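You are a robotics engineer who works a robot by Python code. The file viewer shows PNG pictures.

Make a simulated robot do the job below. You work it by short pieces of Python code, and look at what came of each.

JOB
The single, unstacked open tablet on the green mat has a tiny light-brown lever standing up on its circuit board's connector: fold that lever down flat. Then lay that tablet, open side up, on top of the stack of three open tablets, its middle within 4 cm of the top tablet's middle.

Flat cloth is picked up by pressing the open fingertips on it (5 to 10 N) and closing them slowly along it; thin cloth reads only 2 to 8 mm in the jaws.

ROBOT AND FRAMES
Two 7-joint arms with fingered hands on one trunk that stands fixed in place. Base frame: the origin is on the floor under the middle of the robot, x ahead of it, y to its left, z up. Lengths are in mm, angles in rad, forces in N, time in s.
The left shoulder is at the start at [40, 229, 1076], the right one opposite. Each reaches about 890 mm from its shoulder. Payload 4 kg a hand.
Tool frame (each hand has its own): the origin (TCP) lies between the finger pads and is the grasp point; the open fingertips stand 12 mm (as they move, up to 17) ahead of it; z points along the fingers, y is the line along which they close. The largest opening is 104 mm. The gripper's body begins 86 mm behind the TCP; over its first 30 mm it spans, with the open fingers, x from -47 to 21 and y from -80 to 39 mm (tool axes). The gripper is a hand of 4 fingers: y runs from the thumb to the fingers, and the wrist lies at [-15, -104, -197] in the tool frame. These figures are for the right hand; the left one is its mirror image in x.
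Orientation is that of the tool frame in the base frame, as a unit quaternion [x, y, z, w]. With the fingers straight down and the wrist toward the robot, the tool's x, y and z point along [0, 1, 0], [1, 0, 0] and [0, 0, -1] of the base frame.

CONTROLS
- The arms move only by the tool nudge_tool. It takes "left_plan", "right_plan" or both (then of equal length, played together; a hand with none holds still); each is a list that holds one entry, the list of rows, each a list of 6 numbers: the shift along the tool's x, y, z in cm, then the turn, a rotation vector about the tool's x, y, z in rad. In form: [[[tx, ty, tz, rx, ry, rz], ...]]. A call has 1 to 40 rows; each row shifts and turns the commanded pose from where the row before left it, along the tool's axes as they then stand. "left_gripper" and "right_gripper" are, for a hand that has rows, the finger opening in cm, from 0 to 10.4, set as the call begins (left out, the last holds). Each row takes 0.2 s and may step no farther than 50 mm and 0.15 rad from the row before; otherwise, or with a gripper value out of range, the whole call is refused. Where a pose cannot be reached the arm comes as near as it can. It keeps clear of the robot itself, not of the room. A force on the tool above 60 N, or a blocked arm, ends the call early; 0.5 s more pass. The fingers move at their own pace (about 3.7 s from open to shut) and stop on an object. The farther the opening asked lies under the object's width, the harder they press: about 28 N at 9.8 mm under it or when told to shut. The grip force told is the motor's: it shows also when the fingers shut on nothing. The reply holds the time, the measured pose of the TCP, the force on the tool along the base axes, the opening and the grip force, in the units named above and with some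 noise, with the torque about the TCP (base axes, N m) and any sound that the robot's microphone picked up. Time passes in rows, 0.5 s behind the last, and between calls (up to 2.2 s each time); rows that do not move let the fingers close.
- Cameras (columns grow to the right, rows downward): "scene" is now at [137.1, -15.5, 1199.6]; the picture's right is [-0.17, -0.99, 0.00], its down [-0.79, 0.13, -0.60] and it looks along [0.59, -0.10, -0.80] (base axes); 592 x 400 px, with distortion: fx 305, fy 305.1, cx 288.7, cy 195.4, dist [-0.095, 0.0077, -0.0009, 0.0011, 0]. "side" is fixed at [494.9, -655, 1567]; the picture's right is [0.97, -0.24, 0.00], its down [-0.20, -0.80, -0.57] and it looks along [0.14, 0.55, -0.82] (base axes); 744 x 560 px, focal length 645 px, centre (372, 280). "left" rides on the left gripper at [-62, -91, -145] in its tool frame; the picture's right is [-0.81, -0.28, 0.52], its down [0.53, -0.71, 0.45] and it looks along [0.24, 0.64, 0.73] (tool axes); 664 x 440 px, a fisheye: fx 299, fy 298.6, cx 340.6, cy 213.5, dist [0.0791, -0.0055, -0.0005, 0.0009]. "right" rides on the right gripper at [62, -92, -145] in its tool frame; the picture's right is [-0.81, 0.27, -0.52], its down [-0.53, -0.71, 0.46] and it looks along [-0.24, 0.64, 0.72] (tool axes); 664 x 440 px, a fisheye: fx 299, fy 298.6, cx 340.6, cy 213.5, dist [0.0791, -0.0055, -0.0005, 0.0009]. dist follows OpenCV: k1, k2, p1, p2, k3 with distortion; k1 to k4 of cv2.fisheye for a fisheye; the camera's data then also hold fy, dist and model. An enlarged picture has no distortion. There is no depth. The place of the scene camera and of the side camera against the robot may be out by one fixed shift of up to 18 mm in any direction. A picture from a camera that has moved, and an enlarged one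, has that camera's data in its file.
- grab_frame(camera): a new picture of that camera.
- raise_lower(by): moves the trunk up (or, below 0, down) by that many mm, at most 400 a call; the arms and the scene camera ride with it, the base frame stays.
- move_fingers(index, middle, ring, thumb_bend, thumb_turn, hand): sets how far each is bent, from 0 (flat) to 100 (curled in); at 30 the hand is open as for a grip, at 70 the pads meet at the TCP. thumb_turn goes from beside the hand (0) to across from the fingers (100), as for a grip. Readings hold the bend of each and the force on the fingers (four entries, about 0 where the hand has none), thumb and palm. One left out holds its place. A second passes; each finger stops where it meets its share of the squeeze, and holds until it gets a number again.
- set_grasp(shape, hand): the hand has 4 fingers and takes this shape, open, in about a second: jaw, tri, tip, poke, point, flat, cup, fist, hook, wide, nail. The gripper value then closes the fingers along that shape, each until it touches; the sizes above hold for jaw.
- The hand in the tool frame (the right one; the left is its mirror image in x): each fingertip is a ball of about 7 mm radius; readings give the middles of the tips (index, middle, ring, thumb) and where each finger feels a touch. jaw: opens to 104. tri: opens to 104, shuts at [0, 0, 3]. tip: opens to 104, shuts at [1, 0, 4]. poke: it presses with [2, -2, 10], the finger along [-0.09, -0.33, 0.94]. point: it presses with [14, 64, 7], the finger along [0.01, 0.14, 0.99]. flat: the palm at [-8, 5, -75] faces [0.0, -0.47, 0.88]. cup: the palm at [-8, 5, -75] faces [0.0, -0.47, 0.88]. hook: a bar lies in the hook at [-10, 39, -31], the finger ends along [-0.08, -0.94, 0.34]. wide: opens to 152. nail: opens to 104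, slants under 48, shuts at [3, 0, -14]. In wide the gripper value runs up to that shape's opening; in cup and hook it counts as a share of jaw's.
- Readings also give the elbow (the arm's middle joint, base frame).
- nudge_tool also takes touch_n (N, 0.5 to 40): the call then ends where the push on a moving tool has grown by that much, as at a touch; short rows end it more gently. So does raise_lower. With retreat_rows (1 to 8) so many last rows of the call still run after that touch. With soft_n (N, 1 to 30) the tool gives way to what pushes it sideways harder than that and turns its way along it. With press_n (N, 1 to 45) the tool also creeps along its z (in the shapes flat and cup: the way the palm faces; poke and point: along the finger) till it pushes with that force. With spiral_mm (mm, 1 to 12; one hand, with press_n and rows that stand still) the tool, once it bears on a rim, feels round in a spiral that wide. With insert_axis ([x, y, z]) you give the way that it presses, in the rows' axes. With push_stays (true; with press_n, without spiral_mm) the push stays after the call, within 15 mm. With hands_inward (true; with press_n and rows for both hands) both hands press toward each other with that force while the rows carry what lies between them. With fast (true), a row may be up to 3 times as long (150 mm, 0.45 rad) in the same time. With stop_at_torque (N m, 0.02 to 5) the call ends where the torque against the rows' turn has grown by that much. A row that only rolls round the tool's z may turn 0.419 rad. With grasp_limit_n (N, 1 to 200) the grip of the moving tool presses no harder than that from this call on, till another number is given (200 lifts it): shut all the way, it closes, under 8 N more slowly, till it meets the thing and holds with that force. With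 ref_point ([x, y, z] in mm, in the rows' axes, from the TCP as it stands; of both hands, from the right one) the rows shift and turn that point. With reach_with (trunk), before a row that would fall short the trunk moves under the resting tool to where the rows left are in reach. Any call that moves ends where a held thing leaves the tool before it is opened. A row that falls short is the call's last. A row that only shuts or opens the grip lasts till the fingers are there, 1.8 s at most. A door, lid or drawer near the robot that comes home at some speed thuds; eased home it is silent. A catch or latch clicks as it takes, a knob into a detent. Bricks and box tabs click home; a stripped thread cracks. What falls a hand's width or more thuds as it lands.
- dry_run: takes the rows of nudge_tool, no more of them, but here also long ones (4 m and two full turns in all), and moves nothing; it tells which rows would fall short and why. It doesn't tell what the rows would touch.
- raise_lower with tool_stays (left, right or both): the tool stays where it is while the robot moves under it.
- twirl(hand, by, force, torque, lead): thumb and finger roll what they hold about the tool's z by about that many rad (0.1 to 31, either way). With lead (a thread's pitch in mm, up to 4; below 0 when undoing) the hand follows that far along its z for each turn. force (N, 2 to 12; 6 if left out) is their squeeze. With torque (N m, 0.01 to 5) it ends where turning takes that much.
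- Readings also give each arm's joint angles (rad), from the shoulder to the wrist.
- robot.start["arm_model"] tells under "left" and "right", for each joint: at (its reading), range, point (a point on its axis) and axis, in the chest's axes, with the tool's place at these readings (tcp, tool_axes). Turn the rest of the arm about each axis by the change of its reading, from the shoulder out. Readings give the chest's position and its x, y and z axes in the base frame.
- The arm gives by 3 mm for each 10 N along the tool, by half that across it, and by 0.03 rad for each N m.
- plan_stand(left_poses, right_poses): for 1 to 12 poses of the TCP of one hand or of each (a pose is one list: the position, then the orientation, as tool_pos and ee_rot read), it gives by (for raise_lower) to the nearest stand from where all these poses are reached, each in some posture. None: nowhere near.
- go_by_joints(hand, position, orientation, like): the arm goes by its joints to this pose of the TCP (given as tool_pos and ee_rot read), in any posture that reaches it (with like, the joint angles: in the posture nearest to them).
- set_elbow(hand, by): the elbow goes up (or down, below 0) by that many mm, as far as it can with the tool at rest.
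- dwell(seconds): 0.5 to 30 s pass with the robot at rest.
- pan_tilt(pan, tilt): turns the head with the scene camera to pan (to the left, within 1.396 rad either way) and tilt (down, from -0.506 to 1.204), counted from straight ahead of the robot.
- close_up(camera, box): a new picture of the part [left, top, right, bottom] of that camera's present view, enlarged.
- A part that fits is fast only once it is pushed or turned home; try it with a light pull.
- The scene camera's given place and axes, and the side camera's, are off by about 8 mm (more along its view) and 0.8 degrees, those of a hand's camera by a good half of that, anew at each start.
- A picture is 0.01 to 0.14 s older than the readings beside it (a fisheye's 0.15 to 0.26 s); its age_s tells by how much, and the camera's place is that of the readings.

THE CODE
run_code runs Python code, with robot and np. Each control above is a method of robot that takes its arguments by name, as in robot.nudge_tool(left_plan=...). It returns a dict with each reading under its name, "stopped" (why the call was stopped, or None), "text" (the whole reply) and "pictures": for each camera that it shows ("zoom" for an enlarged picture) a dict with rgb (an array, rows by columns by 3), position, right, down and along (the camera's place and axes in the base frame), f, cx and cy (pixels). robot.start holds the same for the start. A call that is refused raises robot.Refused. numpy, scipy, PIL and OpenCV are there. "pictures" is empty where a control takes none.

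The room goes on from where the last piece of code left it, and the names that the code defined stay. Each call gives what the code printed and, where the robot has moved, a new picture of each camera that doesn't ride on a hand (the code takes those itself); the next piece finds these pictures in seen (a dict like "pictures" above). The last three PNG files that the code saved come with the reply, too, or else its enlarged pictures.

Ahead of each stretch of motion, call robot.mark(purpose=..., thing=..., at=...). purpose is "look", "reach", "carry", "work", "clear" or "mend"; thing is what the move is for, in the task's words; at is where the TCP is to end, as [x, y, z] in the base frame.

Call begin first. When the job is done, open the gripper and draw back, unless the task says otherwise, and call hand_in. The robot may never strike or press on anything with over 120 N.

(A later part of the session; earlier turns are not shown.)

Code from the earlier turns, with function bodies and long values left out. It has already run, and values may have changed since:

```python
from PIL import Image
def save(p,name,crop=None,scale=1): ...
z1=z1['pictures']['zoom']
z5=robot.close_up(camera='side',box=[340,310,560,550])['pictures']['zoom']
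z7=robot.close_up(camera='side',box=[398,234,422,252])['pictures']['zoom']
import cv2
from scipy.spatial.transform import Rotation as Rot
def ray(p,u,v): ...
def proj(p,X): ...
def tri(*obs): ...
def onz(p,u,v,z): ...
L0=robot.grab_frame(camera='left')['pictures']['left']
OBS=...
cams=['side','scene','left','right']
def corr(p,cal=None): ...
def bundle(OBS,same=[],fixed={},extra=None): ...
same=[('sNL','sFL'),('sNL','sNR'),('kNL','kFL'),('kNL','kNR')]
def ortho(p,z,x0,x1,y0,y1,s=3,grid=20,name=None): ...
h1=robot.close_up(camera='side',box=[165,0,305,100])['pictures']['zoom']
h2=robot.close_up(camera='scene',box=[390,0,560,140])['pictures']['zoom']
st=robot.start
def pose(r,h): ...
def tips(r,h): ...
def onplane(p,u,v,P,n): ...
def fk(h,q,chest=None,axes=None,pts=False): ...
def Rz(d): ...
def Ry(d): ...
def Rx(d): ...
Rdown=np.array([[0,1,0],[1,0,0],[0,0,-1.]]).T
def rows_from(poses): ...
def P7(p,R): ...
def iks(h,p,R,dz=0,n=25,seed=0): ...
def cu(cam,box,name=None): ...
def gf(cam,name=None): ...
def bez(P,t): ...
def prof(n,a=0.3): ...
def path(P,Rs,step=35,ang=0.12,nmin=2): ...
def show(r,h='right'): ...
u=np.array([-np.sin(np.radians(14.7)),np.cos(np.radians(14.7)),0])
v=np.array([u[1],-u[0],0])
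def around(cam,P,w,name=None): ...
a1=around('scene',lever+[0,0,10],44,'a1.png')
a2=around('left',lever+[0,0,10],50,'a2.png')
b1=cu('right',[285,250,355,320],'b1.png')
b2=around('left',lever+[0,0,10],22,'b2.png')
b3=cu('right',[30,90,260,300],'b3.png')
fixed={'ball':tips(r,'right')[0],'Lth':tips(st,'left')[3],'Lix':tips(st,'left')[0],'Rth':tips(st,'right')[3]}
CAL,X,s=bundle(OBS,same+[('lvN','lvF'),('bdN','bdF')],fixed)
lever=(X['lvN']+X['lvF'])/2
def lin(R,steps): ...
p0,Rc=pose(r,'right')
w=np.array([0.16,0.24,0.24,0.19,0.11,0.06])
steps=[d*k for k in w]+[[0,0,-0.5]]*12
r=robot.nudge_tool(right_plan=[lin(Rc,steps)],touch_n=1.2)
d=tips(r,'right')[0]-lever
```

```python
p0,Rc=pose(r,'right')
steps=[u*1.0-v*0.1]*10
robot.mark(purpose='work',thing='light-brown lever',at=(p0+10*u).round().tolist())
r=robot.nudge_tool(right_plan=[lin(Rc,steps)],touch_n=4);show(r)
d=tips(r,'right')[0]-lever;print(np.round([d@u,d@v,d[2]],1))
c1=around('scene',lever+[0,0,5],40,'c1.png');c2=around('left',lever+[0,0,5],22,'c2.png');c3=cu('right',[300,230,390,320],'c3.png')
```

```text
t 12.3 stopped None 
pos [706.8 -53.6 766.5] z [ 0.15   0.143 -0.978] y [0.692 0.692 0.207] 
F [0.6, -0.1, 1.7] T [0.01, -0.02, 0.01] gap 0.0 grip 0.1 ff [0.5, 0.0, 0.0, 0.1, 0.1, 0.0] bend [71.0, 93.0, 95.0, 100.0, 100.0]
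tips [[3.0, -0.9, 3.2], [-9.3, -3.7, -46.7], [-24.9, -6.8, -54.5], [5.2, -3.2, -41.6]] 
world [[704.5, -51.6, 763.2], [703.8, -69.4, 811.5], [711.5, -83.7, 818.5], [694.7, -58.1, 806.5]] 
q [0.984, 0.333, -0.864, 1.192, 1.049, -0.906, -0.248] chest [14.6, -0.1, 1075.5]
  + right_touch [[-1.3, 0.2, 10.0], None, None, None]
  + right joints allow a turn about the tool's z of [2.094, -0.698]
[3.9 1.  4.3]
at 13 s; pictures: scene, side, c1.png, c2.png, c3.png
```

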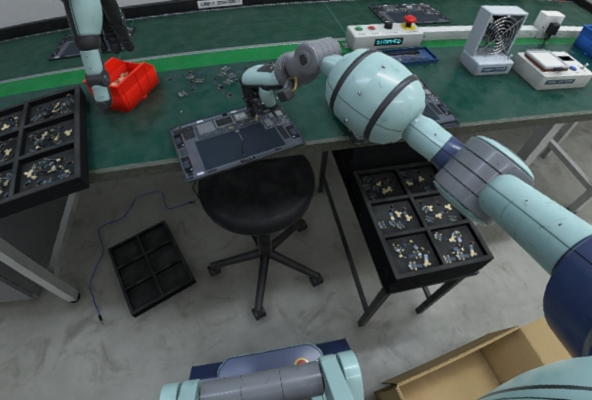

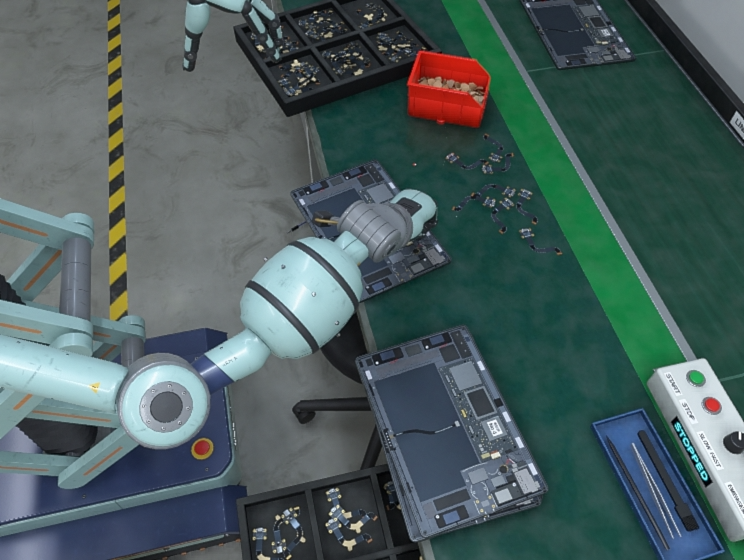

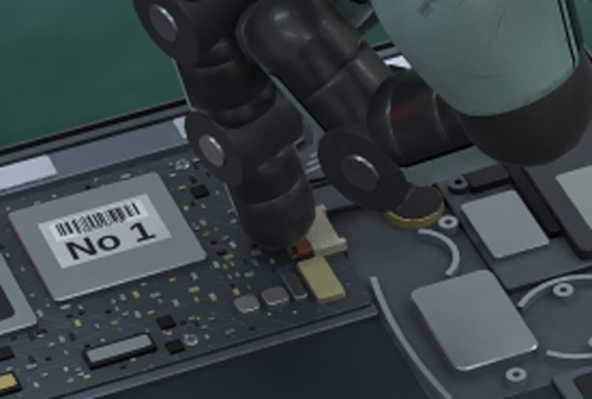

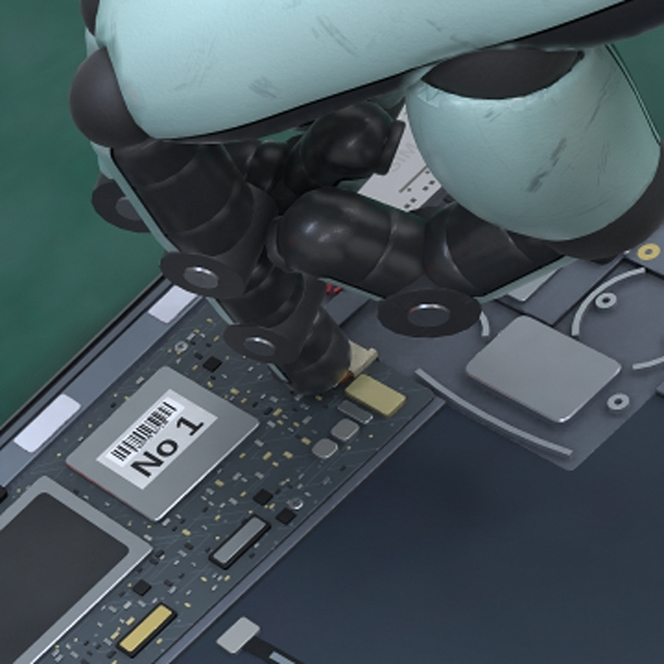

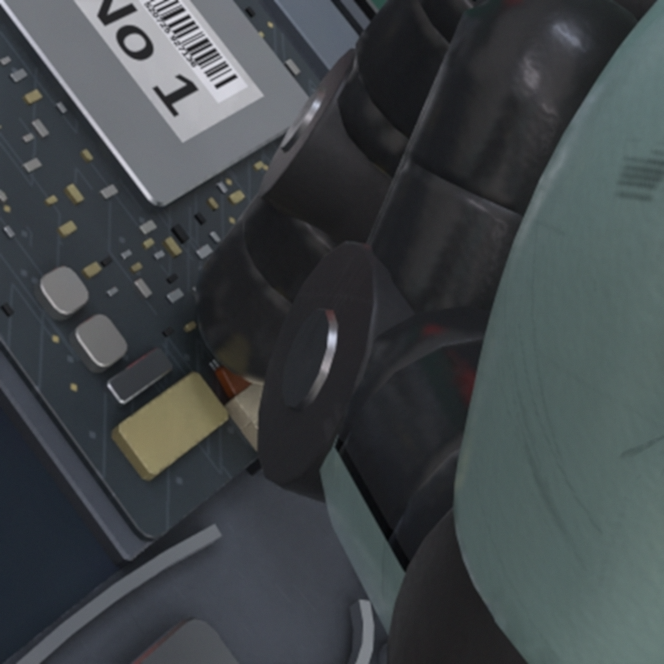

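```python
print(r['text'][-400:])
e1=cu('right',[318,268,346,296]);e2=around('scene',lever+[-3,0,0],14);e3=around('left',lever+[-3,0,0],14)
print(e1['f'],e2['f'],e3['f'])
def bright(p,g=0.6):
    q=dict(p);q['rgb']=(255*(p['rgb']/255.)**g).astype(np.uint8);return q
save(bright(e1),'e1.png',(232,232,432,432),4);save(bright(e2),'e2.png',(236,150,356,250),7);save(bright(e3),'e3.png',(282,282,382,382),7)
```

```text
ouch: [[-1.3, 0.2, 10.0], -, -, -]
right_joint angles: [0.984, 0.333, -0.864, 1.192, 1.049, -0.906, -0.248]
right_elbow: [330.9, -320.0, 906.8]
right joints allow a turn about the tool's z of: [2.094, -0.698]
trunk travel left (down, up): [-281.0, 226.0]
chest position: [14.6, -0.1, 1075.5]
chest axes: [[0.9999, 0.0, -0.0137], [0.0, 1.0, 0.0], [0.0137, 0.0, 0.9999]]
head pan, tilt: [-0.169, 0.913]
2477.0 3953.0 2477.0
at 13 s; pictures: e1.png, e2.png, e3.png
```

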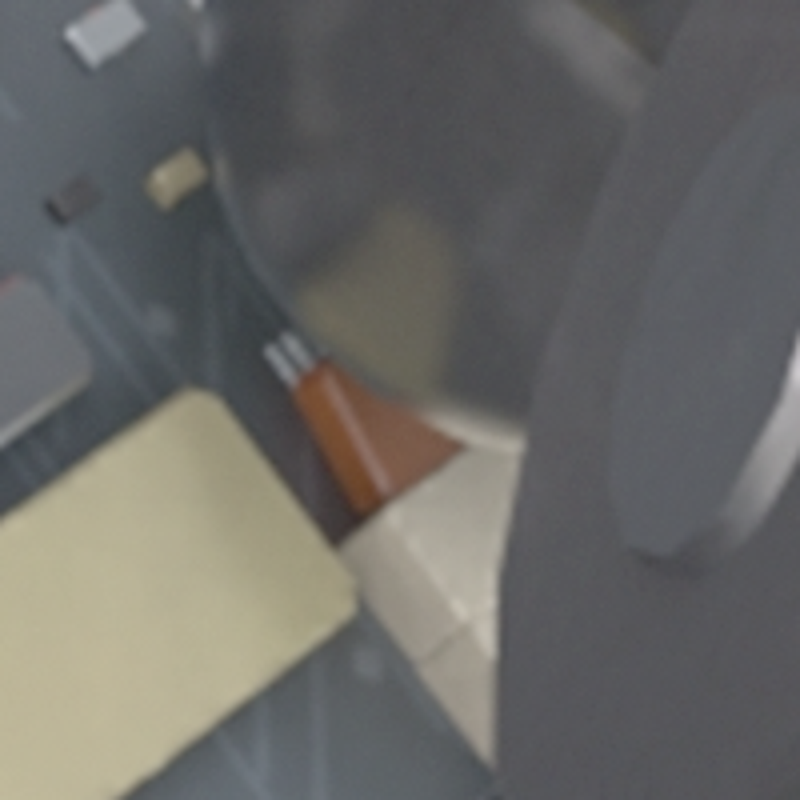

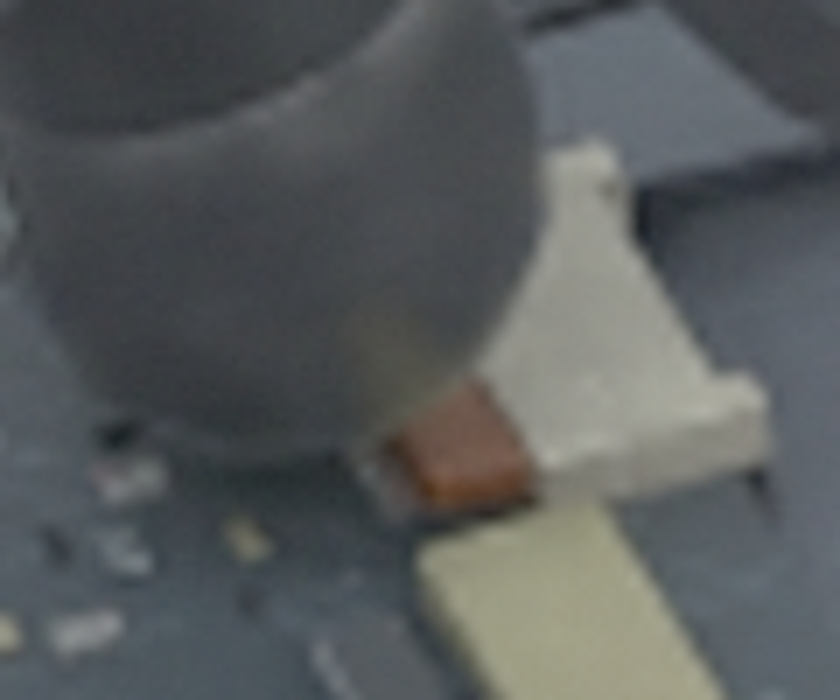

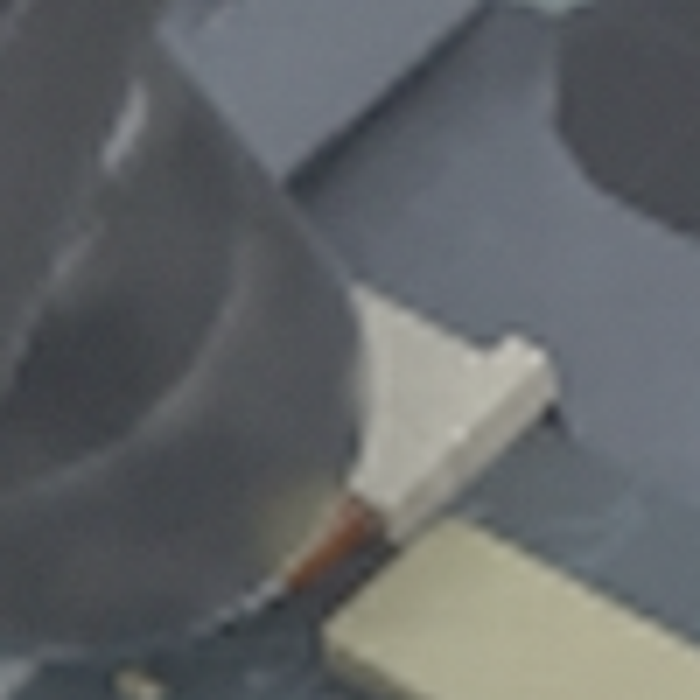

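```python
p0,Rc=pose(r,'right')
steps=[-u*0.7+[0,0,-0.2]]*2+[[0,0,-0.3]]*3
robot.mark(purpose='work',thing='light-brown lever',at=(p0-1.4*u+[0,0,-1.3]).round().tolist())
r=robot.nudge_tool(right_plan=[lin(Rc,steps)],touch_n=2.5);show(r)
d=tips(r,'right')[0]-lever;print(np.round([d@u,d@v,d[2]],1))
e1=cu('right',[318,268,346,296]);e2=around('scene',lever+[-3,0,0],14);e3=around('left',lever+[-3,0,0],14)
save(bright(e1),'e1.png',(232,232,432,432),4);save(bright(e2),'e2.png',(236,150,356,250),7);save(bright(e3),'e3.png',(282,282,382,382),7)
```

```text
t 13.7 stopped None 
pos [707.  -55.2 765.8] z [ 0.15   0.143 -0.978] y [0.692 0.692 0.207] 
F [-0.2, 0.9, 0.6] T [0.0, 0.0, 0.02] gap 0.0 grip 0.1 ff [0.3, 0.1, 0.0, 0.1, 0.0, 0.0] bend [71.0, 93.0, 95.0, 100.0, 100.0]
tips [[1.6, -1.0, 4.6], [-9.3, -3.7, -46.7], [-24.9, -6.8, -54.5], [5.9, -4.2, -41.3]] 
world [[705.9, -54.1, 761.1], [704.0, -71.0, 810.8], [711.7, -85.3, 817.8], [693.8, -59.8, 805.3]] 
q [0.984, 0.335, -0.862, 1.189, 1.052, -0.906, -0.255] chest [14.6, -0.1, 1075.5]
  + right joints allow a turn about the tool's z of [2.094, -0.698]
[1.2 1.7 2.2]
at 14 s; pictures: scene, side, e1.png, e2.png, e3.png
```

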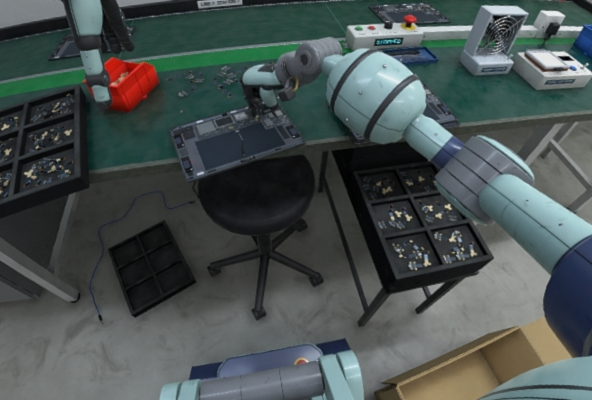

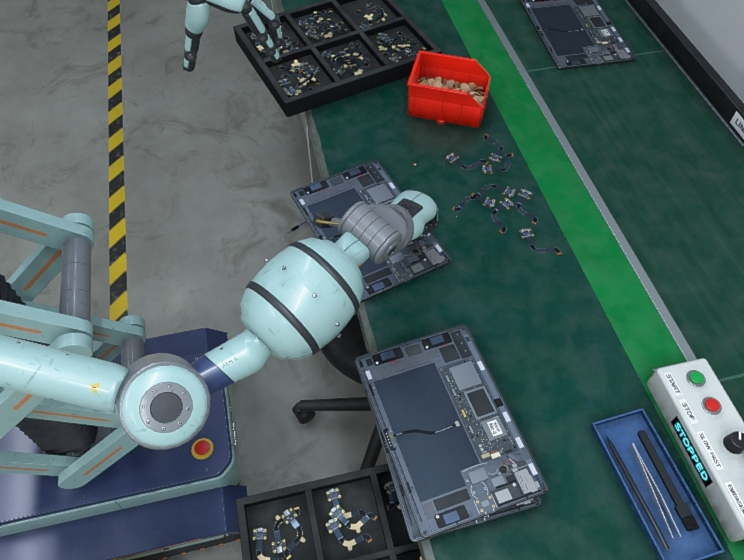

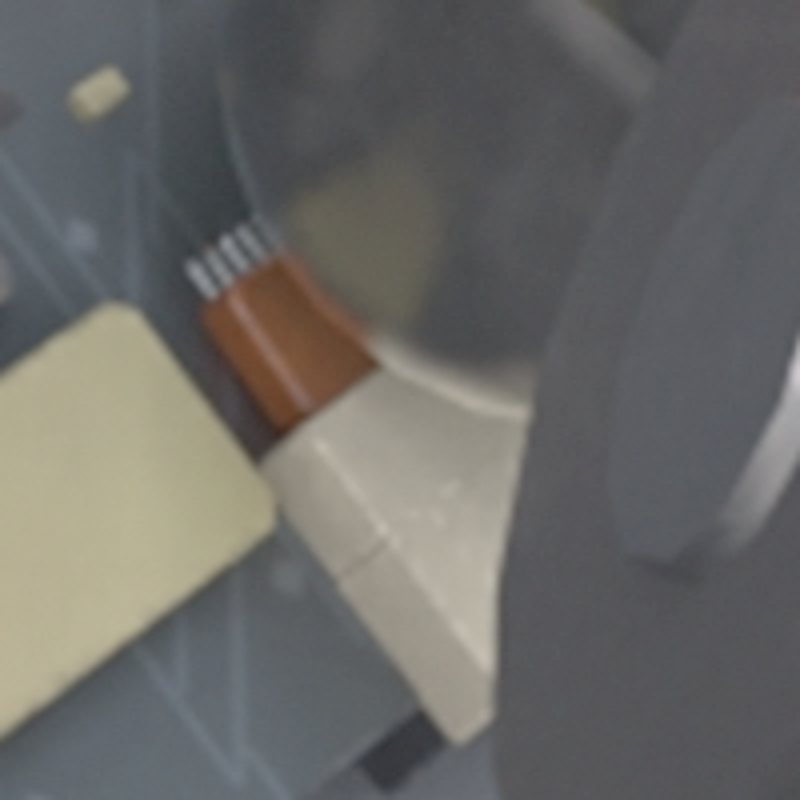

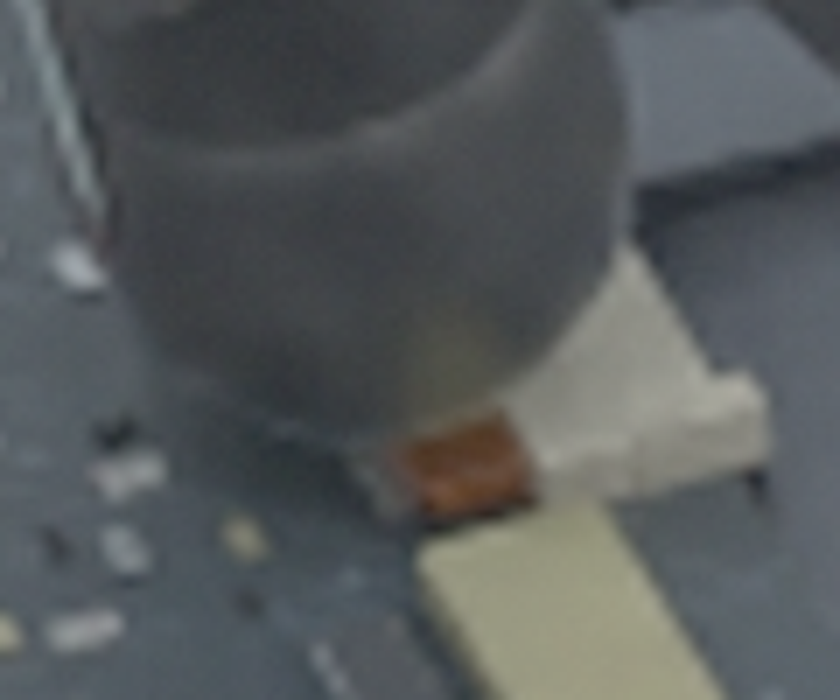

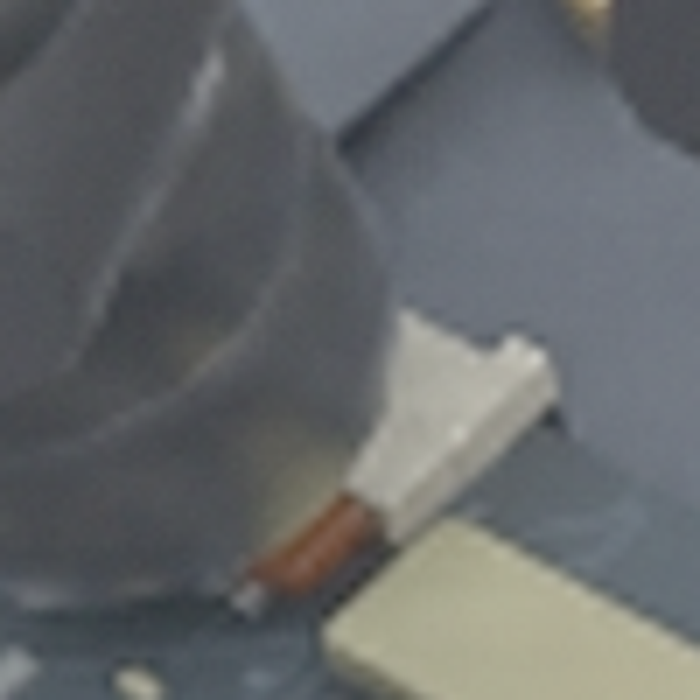

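```python
# tablet frame from the refit
def tabframe(a,b,c):  # screws NL, FL, NR
    return a,b,c
cs={k:onz(corr(z1),*uv,757.6) for k,uv in {'NL':(104,151),'FL':(392,43),'FR':(647,382),'NR':(333,520)}.items()}
print(cs)
ctr=np.mean(list(cs.values()),0);uu=(cs['NL']-cs['NR']+cs['FL']-cs['FR'])/2;print(ctr,np.degrees(np.arctan2(-uu[0],uu[1])),np.linalg.norm(uu))
ks={k:onz(corr(z5),*uv,772.4) for k,uv in {'NL':(161,118),'FL':(403,43),'FR':(590,418),'NR':(315,519)}.items()}
kctr=np.mean(list(ks.values()),0);ku=(ks['NL']-ks['NR']+ks['FL']-ks['FR'])/2;print(ks,kctr,np.degrees(np.arctan2(-ku[0],ku[1])),np.linalg.norm(ku))
edge=ctr-83.5*v;edge[2]=752;print('edge',edge)
Rg=Rz(14.7)@Ry(-95)@Rdown
pre=edge-38*v
p0,Rc=pose(r,'right')
def ss(t,a,b): x=np.clip((t-a)/(b-a),0,1);return x
def Rf(t):
    k=ss(t,0.08,1);return Rc@Rot.from_rotvec(k*Rot.from_matrix(Rc.T@Rg).as_rotvec()).as_matrix()
rows,ps=path([p0,p0+[0,0,80],pre+[10,-10,100],pre],Rf,step=30,ang=0.125)
handpts=np.array([[2,-2,10],[0,-52,-45],[5,-20,-20],[-47,-52,-86],[21,-80,-116],[-47,-80,-116],[62,-122,-145],[90,-110,-125],[-15,-150,-197],[-47,0,-25]])
for p,R in ps:
    W=p+handpts@R.T
    dx=np.maximum(0,-(W-edge)@v);dz=np.maximum(0,W[:,2]-759)
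    print(p.round(),np.hypot(dx,dz).round())
print(len(rows),robot.dry_run(right_plan=[rows+lin(Rg,[v*58])])['text'])
```

```text
{'NL': array([542.178,  89.14 , 757.6  ]), 'FL': array([694.979, 128.349, 757.6  ]), 'FR': array([ 756.676, -104.377,  757.6  ]), 'NR': array([ 603.145, -144.346,  757.6  ])}
[649.244  -7.808 757.6  ] 14.740834794369077 241.03912584359435
{'NL': array([ 579.586, -254.303,  772.4  ]), 'FL': array([ 735.679, -237.998,  772.4  ]), 'FR': array([ 760.751, -479.295,  772.4  ]), 'NR': array([ 605.377, -494.969,  772.4  ])} [ 670.349 -366.641  772.4  ] 6.024279826046485 242.32020378948476
edge [568.478 -28.997 752.   ]
[707. -55. 766.] [  0.  40.  22.  80. 104. 104. 128. 111. 171.  31.]
[707. -55. 767.] [  0.  41.  23.  81. 105. 105. 128. 112. 172.  32.]
[707. -55. 771.] [  2.  45.  27.  86. 109. 109. 133. 116. 176.  37.]
[705. -55. 779.] [ 10.  53.  35.  94. 117. 117. 141. 124. 184.  45.]
[701. -55. 790.] [ 21.  61.  45. 102. 122. 123. 146. 130. 188.  56.]
[693. -55. 801.] [ 32.  66.  54. 106. 122. 125. 147. 131. 187.  68.]
[681. -54. 811.] [ 42.  69.  61. 108. 120. 122. 148. 133. 187.  78.]
[667. -53. 819.] [ 50.  69.  65. 107. 118. 117. 151. 136. 189.  85.]
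[650. -52. 824.] [ 56.  66.  67. 102. 118. 114. 155. 140. 193.  88.]
[632. -51. 826.] [ 59.  61.  66.  96. 121. 113. 160. 145. 199.  89.]
[614. -50. 826.] [ 59.  58.  62.  94. 125. 115. 167. 151. 207.  87.]
[596. -49. 823.] [ 57.  59.  56.  94. 130. 120. 175. 159. 217.  81.]
[579. -47. 817.] [ 51.  62.  52.  98. 137. 127. 184. 166. 228.  72.]
[563. -45. 807.] [ 43.  68.  49. 103. 145. 136. 190. 171. 237.  65.]
[550. -44. 795.] [ 35.  75.  50. 111. 152. 145. 191. 172. 240.  61.]
[540. -42. 782.] [ 29.  79.  52. 118. 154. 150. 188. 169. 238.  59.]
[535. -40. 768.] [ 26.  80.  55. 120. 152. 150. 182. 163. 232.  60.]
[533. -39. 758.] [ 27.  79.  56. 120. 149. 148. 176. 157. 226.  62.]
[532. -39. 753.] [ 28.  79.  56. 119. 147. 147. 173. 154. 222.  63.]
[532. -39. 752.] [ 28.  78.  56. 119. 147. 147. 172. 153. 221.  63.]
19 every row is in reach
right fingertips at the last pose, as now bent (base frame): [[590.0, -21.0, 751.0], [544.0, -44.0, 743.0], [541.0, -62.0, 739.0], [546.0, -28.0, 744.0]]
at 14 s; pictures: scene, side
```

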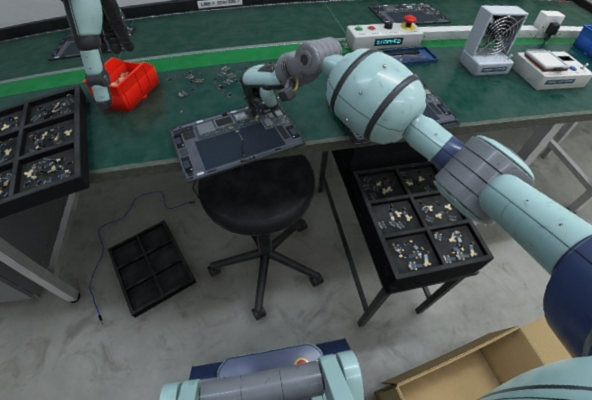

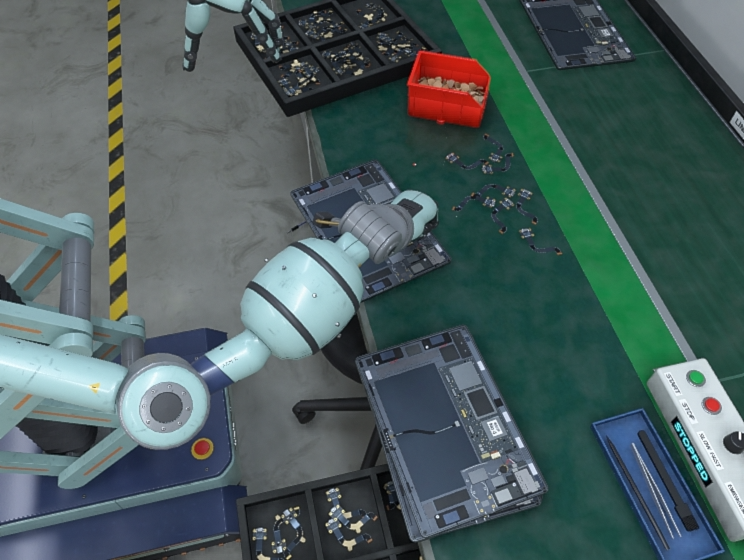

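```python
robot.mark(purpose='work',thing='light-brown lever',at=(p0+[0,0,-0.8]).round().tolist())
r=robot.nudge_tool(right_plan=[lin(Rc,[[0,0,-0.4]]*2)],touch_n=2);show(r)
e1=cu('right',[318,268,346,296]);save(bright(e1),'e1.png',(232,232,432,432),4)
robot.mark(purpose='reach',thing='single open tablet',at=(edge+18*v).round().tolist())
r=robot.nudge_tool(right_plan=[rows]);show(r)
if r['stopped'] is None:
    r=robot.set_grasp(shape='jaw',hand='right');show(r)
f1=cu('side',[398,234,422,252],'f1.png');f2=gf('right','f2.png')
```

```text
t 15.0 stopped stopped in row 2 (right hand): the force on the tool changed by as much as was asked; the commanded pose now lies on the row's line, as far along as the tool got 
pos [706.8 -55.7 765.6] z [ 0.15   0.143 -0.978] y [0.692 0.692 0.207] 
F [-0.2, 0.9, 1.3] T [-0.01, 0.02, -0.05] gap 0.0 grip 0.0 ff [1.5, 0.0, 0.1, 0.0, 0.0, 0.1] bend [71.0, 93.0, 95.0, 100.0, 100.0]
tips [[1.6, -1.0, 4.6], [-9.3, -3.7, -46.7], [-24.9, -6.8, -54.5], [5.9, -4.2, -41.3]] 
world [[705.7, -54.6, 760.9], [703.8, -71.5, 810.6], [711.5, -85.8, 817.6], [693.6, -60.3, 805.1]] 
q [0.984, 0.335, -0.86, 1.189, 1.054, -0.904, -0.257] chest [14.5, -0.1, 1075.5]
  + right_touch [[-1.1, 0.8, 9.0], None, None, None]
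  + right joints allow a turn about the tool's z of [2.094, -0.698]
  + stopped in row 2 (right hand) the force on the tool changed by as much as was asked; the commanded pose now lies on the row's line, as far along as the tool got
t 21.7 stopped None 
pos [532.  -37.6 751.6] z [0.964 0.252 0.088] y [-0.085 -0.024  0.996] 
F [0.3, 0.1, 0.5] T [0.0, 0.02, 0.01] gap 0.0 grip 0.1 ff [0.1, 0.0, 0.0, 0.0, 0.0, 0.0] bend [71.0, 93.0, 95.0, 100.0, 100.0]
tips [[1.3, 0.1, 3.2], [-9.3, -3.7, -46.7], [-24.9, -6.8, -54.5], [6.3, -2.6, -40.2]] 
world [[534.7, -35.5, 752.0], [489.7, -58.3, 743.8], [486.4, -75.3, 740.0], [491.9, -41.6, 745.5]] 
q [0.841, 0.368, -1.958, 1.358, 1.614, 1.749, -0.803] chest [14.3, 0.6, 1076.6]
  + right joints allow a turn about the tool's z of [2.967, -2.269]
t 22.6 stopped None 
pos [532.1 -37.5 751.8] z [0.963 0.256 0.088] y [-0.085 -0.024  0.996] 
F [0.4, -0.4, 0.4] T [0.01, -0.02, -0.01] gap 93.2 grip 0.1 ff [0.0, 0.1, 0.0, 0.1, 0.1, 0.0] bend [33.0, 35.0, 36.0, 36.0, 98.0]
tips [[5.4, 54.1, 4.1], [-11.4, 53.2, 3.8], [-27.5, 51.9, 2.0], [1.4, -55.4, 3.0]] 
world [[530.1, -32.5, 806.1], [534.2, -48.8, 805.1], [536.7, -64.8, 803.6], [539.3, -34.0, 696.9]] 
q [0.841, 0.368, -1.958, 1.361, 1.614, 1.749, -0.803] chest [14.4, 0.7, 1076.6]
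at 23 s; pictures: scene, side, e1.png, f1.png, f2.png
```

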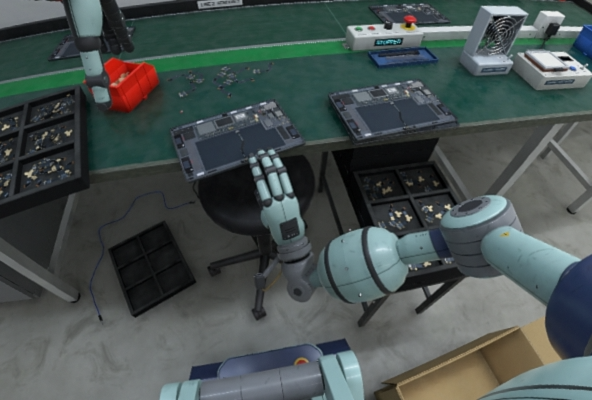

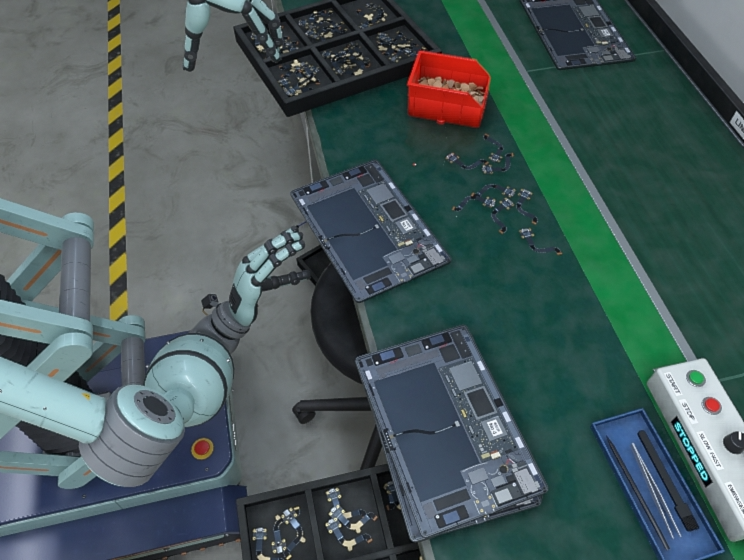

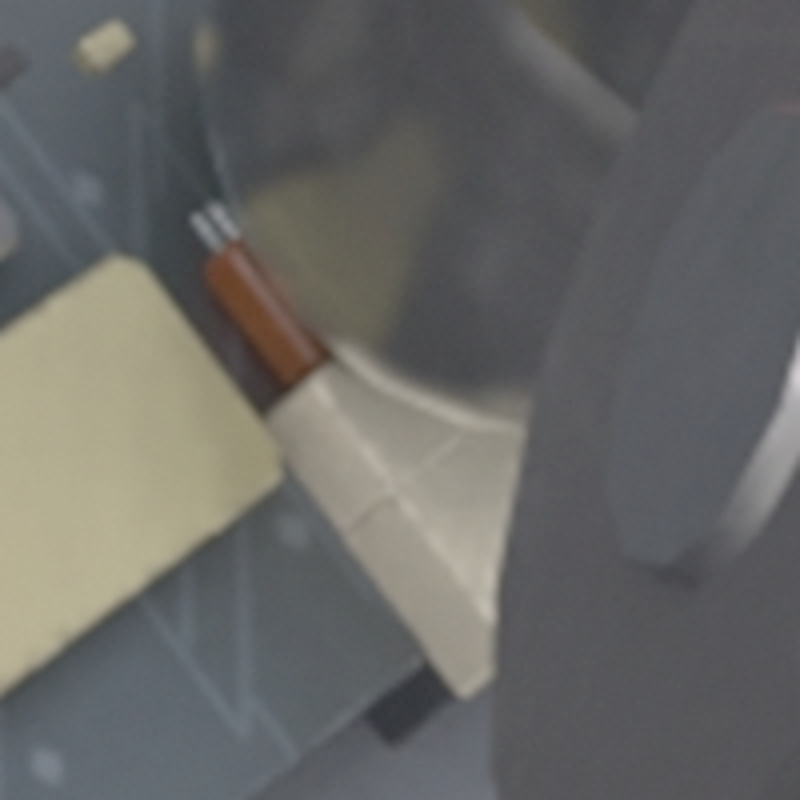

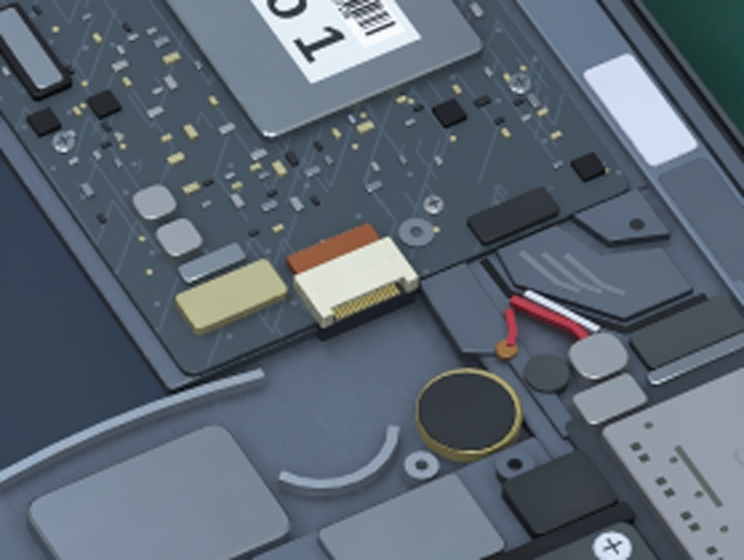

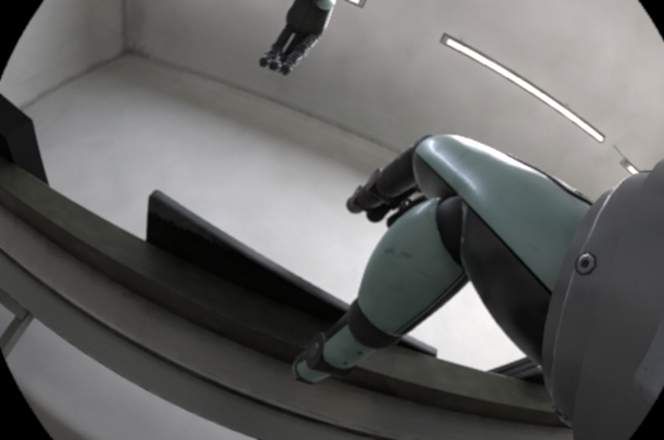

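```python
g1=cu('right',[130,170,330,370]);save(bright(g1),'g1.png')
g2=cu('right',[370,300,560,430]);save(bright(g2),'g2.png')
g3=cu('side',[280,150,460,310],'g3.png')
for p in (g1,g2):
    im=bright(p)['rgb'].copy();q=corr(p)
    def ln(a,b,c):
        pts=proj(q,np.linspace(a,b,40))
        for t in pts:
            if np.all(np.abs(t)<2000): cv2.circle(im,tuple(int(round(k)) for k in t),1,c,-1)
    ln([598.5,200,749],[598.5,-500,749],(255,0,0));ln([598.5,200,728.5],[598.5,-500,728.5],(255,0,0))
    for z in (750.3,757.6): ln(np.r_[(edge+126*u)[:2],z],np.r_[(edge-126*u)[:2],z],(0,255,0))
    Image.fromarray(im).save('g1.png' if p is g1 else 'g2.png')
save(g3,'g3.png')
p0,Rc=pose(r,'right')
G=edge+18*v;Rpl=Rz(6)@Ry(-95)@Rdown
print(robot.dry_run(right_plan=[rows_from([(p0,Rc),(G,Rg),(G+[0,0,70],Rg),(np.array([572,-377,830.]),Rpl),(np.array([572,-377,775.]),Rpl),(np.array([500,-385,775.]),Rpl)])])['text'])
for ex in (10,20,30):
    Ra=Rz(14.7)@Ry(-95-ex)@Rdown;Rb=Rz(6)@Ry(-95-ex)@Rdown
    print(ex,robot.dry_run(right_plan=[rows_from([(p0,Rc),(G,Rg),(G+[0,0,70],Ra),(np.array([572,-377,830.]),Rb),(np.array([572,-377,775.]),Rb),(np.array([500,-385,775.]),Rpl)])])['text'][:200])
```

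```text
every row is in reach
right fingertips at the last pose, as now bent (base frame): [[496.0, -380.0, 829.0], [498.0, -397.0, 833.0], [495.0, -414.0, 833.0], [504.0, -385.0, 715.0]]
10 every row is in reach
right fingertips at the last pose, as now bent (base frame): [[496.0, -380.0, 829.0], [498.0, -397.0, 833.0], [495.0, -414.0, 833.0], [504.0, -385.0, 716.0]]
20 every row is in reach
right fingertips at the last pose, as now bent (base frame): [[496.0, -380.0, 829.0], [498.0, -397.0, 833.0], [495.0, -414.0, 833.0], [504.0, -385.0, 715.0]]
30 right hand would fall short: row 4 (row 4: joint 6 at its end (1 is at the shoulder); short by 21.0 mm and 0.0 rad; another posture of the arm reaches the last pose; with reach_with the robot looks fo
at 28 s; pictures: scene, side, g1.png, g2.png, g3.png
```

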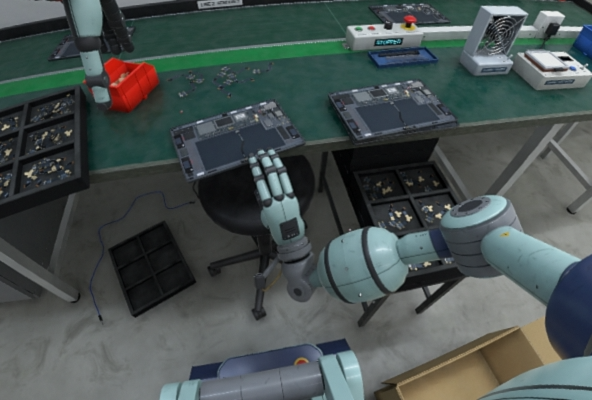

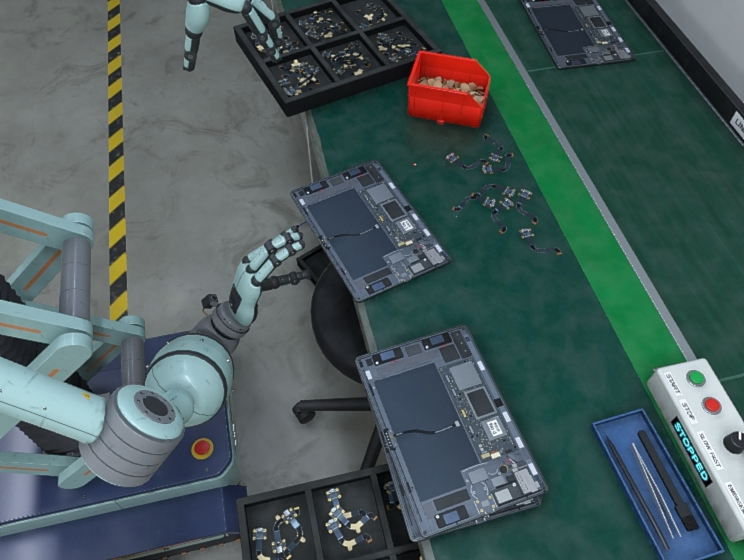

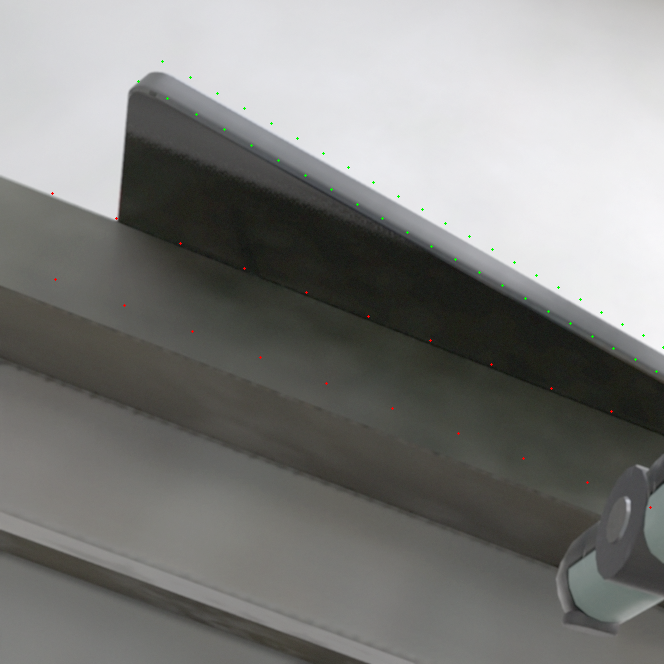

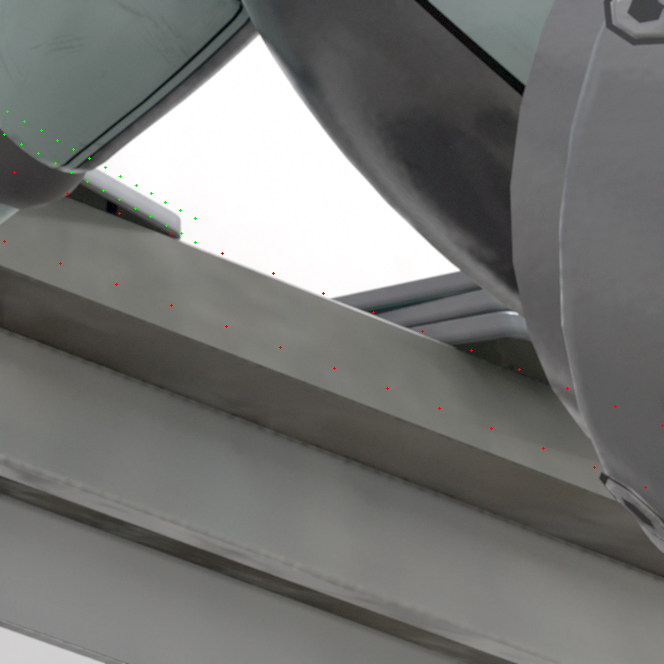

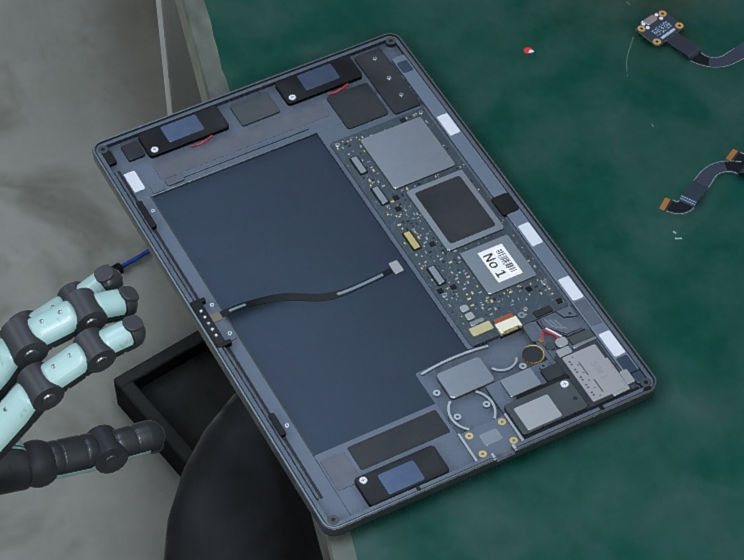

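```python
p0,Rc=pose(r,'right')
G=edge+15*v+[0,0,1]
w=np.diff(prof(15,0.25))
robot.mark(purpose='reach',thing='single open tablet',at=G.round().tolist())
r=robot.nudge_tool(right_plan=[lin(Rc,[(G-p0)*k for k in w])],right_gripper=2.2,touch_n=4);show(r);print(G)
i1=cu('right',[270,220,430,380]);save(bright(i1),'i1.png')
i2=around('side',G,90,'i2.png');i3=around('left',G,70,'i3.png')
```

```text
t 32.4 stopped None 
pos [580.9 -26.5 752.4] z [0.964 0.253 0.085] y [-0.081 -0.025  0.996] 
F [0.1, 0.1, -0.2] T [0.02, -0.02, -0.03] gap 21.4 grip 0.0 ff [0.1, 0.0, 0.0, 0.1, 0.0, 0.0] bend [62.0, 61.0, 61.0, 62.0, 100.0]
tips [[6.5, 18.5, 3.9], [-11.5, 17.8, 4.0], [-27.2, 19.4, 0.0], [0.7, -19.0, 2.9]] 
world [[581.5, -19.7, 771.2], [586.2, -37.0, 770.4], [586.2, -53.3, 771.6], [585.1, -24.6, 733.7]] 
q [0.857, 0.291, -1.895, 1.182, 1.649, 1.665, -0.695] chest [14.4, 0.7, 1076.6]
  + right joints allow a turn about the tool's z of [2.967, -2.443]
[582.987 -25.191 753.   ]
at 32 s; pictures: scene, side, i1.png, i2.png, i3.png
```

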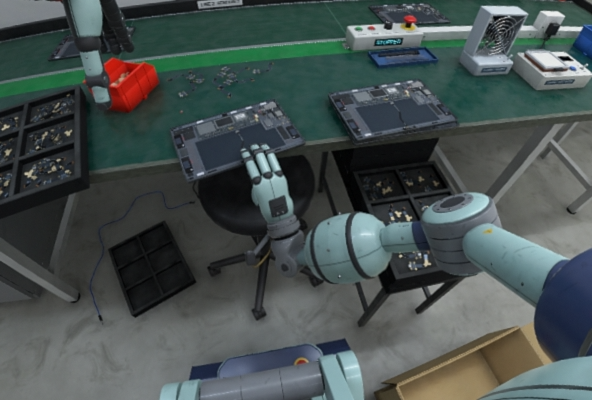

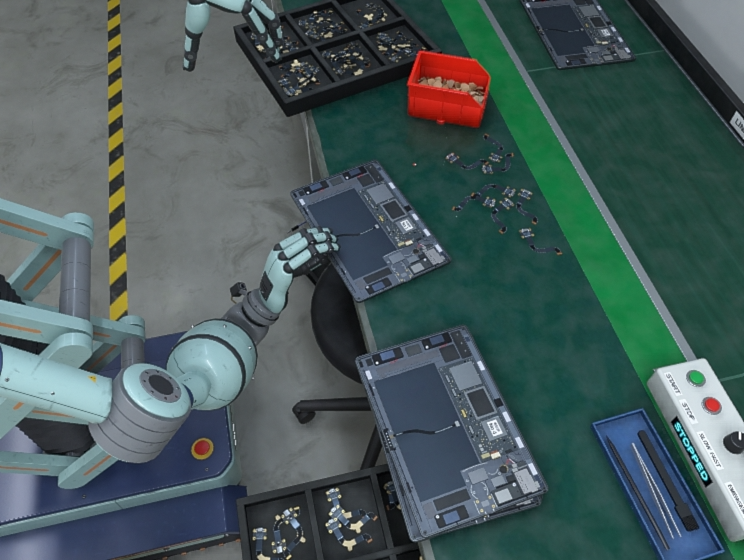

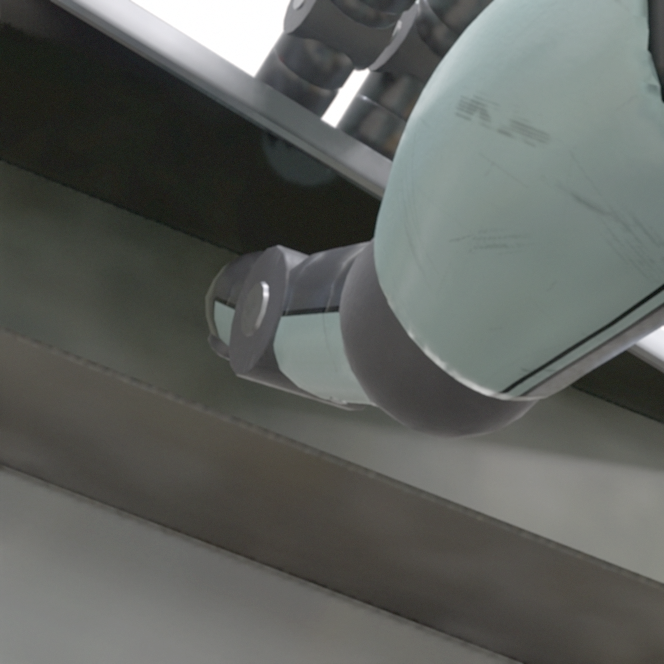

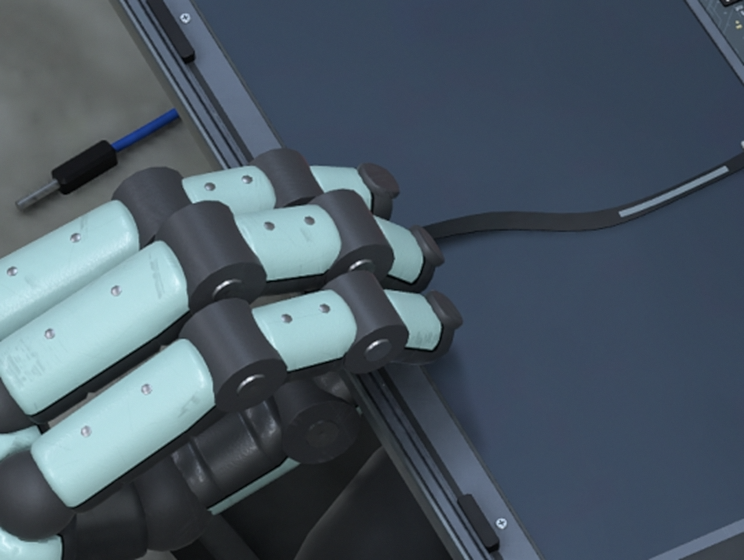

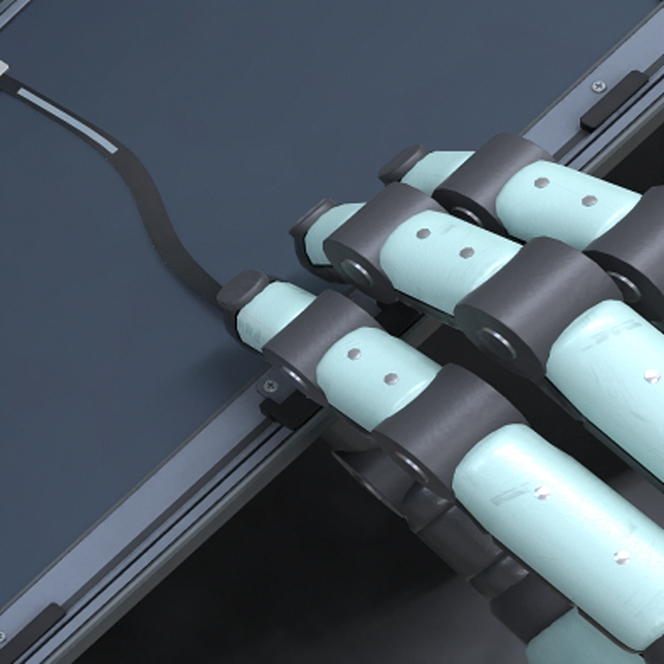

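```python
p0,Rc=pose(r,'right')
robot.mark(purpose='reach',thing='single open tablet',at=(p0+3*v).round().tolist())
r=robot.nudge_tool(right_plan=[lin(Rc,[3*v+[0,0,0.5]]+[[0,0,0]]*6)],right_gripper=0);show(r)
i1=cu('right',[270,220,430,380]);save(bright(i1),'i1.png')
i2=cu('side',[280,150,460,310],'i2.png');i3=around('left',G,70,'i3.png')
r_g=r
```

```text
t 34.8 stopped None 
pos [584.6 -25.1 753.9] z [0.963 0.256 0.083] y [-0.081 -0.02   0.997] 
F [-0.1, 0.3, -0.4] T [-0.13, 0.03, 0.01] gap 0.0 grip 27.9 ff [15.6, 6.5, 4.7, 0.0, 28.2, 0.0] bend [70.0, 71.0, 70.0, 70.0, 100.0]
tips [[6.3, 6.5, 4.3], [-10.6, 5.1, 3.1], [-28.4, 5.2, 0.9], [-0.6, -7.6, 2.8]] 
world [[586.6, -18.0, 760.7], [589.9, -34.6, 759.3], [592.3, -52.4, 759.2], [588.1, -24.8, 746.6]] 
q [0.874, 0.284, -1.918, 1.176, 1.67, 1.672, -0.693] chest [14.5, 0.7, 1076.2]
  + left_mean force [0.22, -0.05, -0.07]
  + right_mean force [-0.01, -0.02, 0.14]
  + right_touch [[5.6, 3.1, 2.8], [-10.8, 0.0, 2.3], [-28.3, 1.5, -1.3], [-0.2, -2.4, 3.2]]
  + right joints allow a turn about the tool's z of [2.967, -2.443]
at 35 s; pictures: scene, side, i1.png, i2.png, i3.png
```

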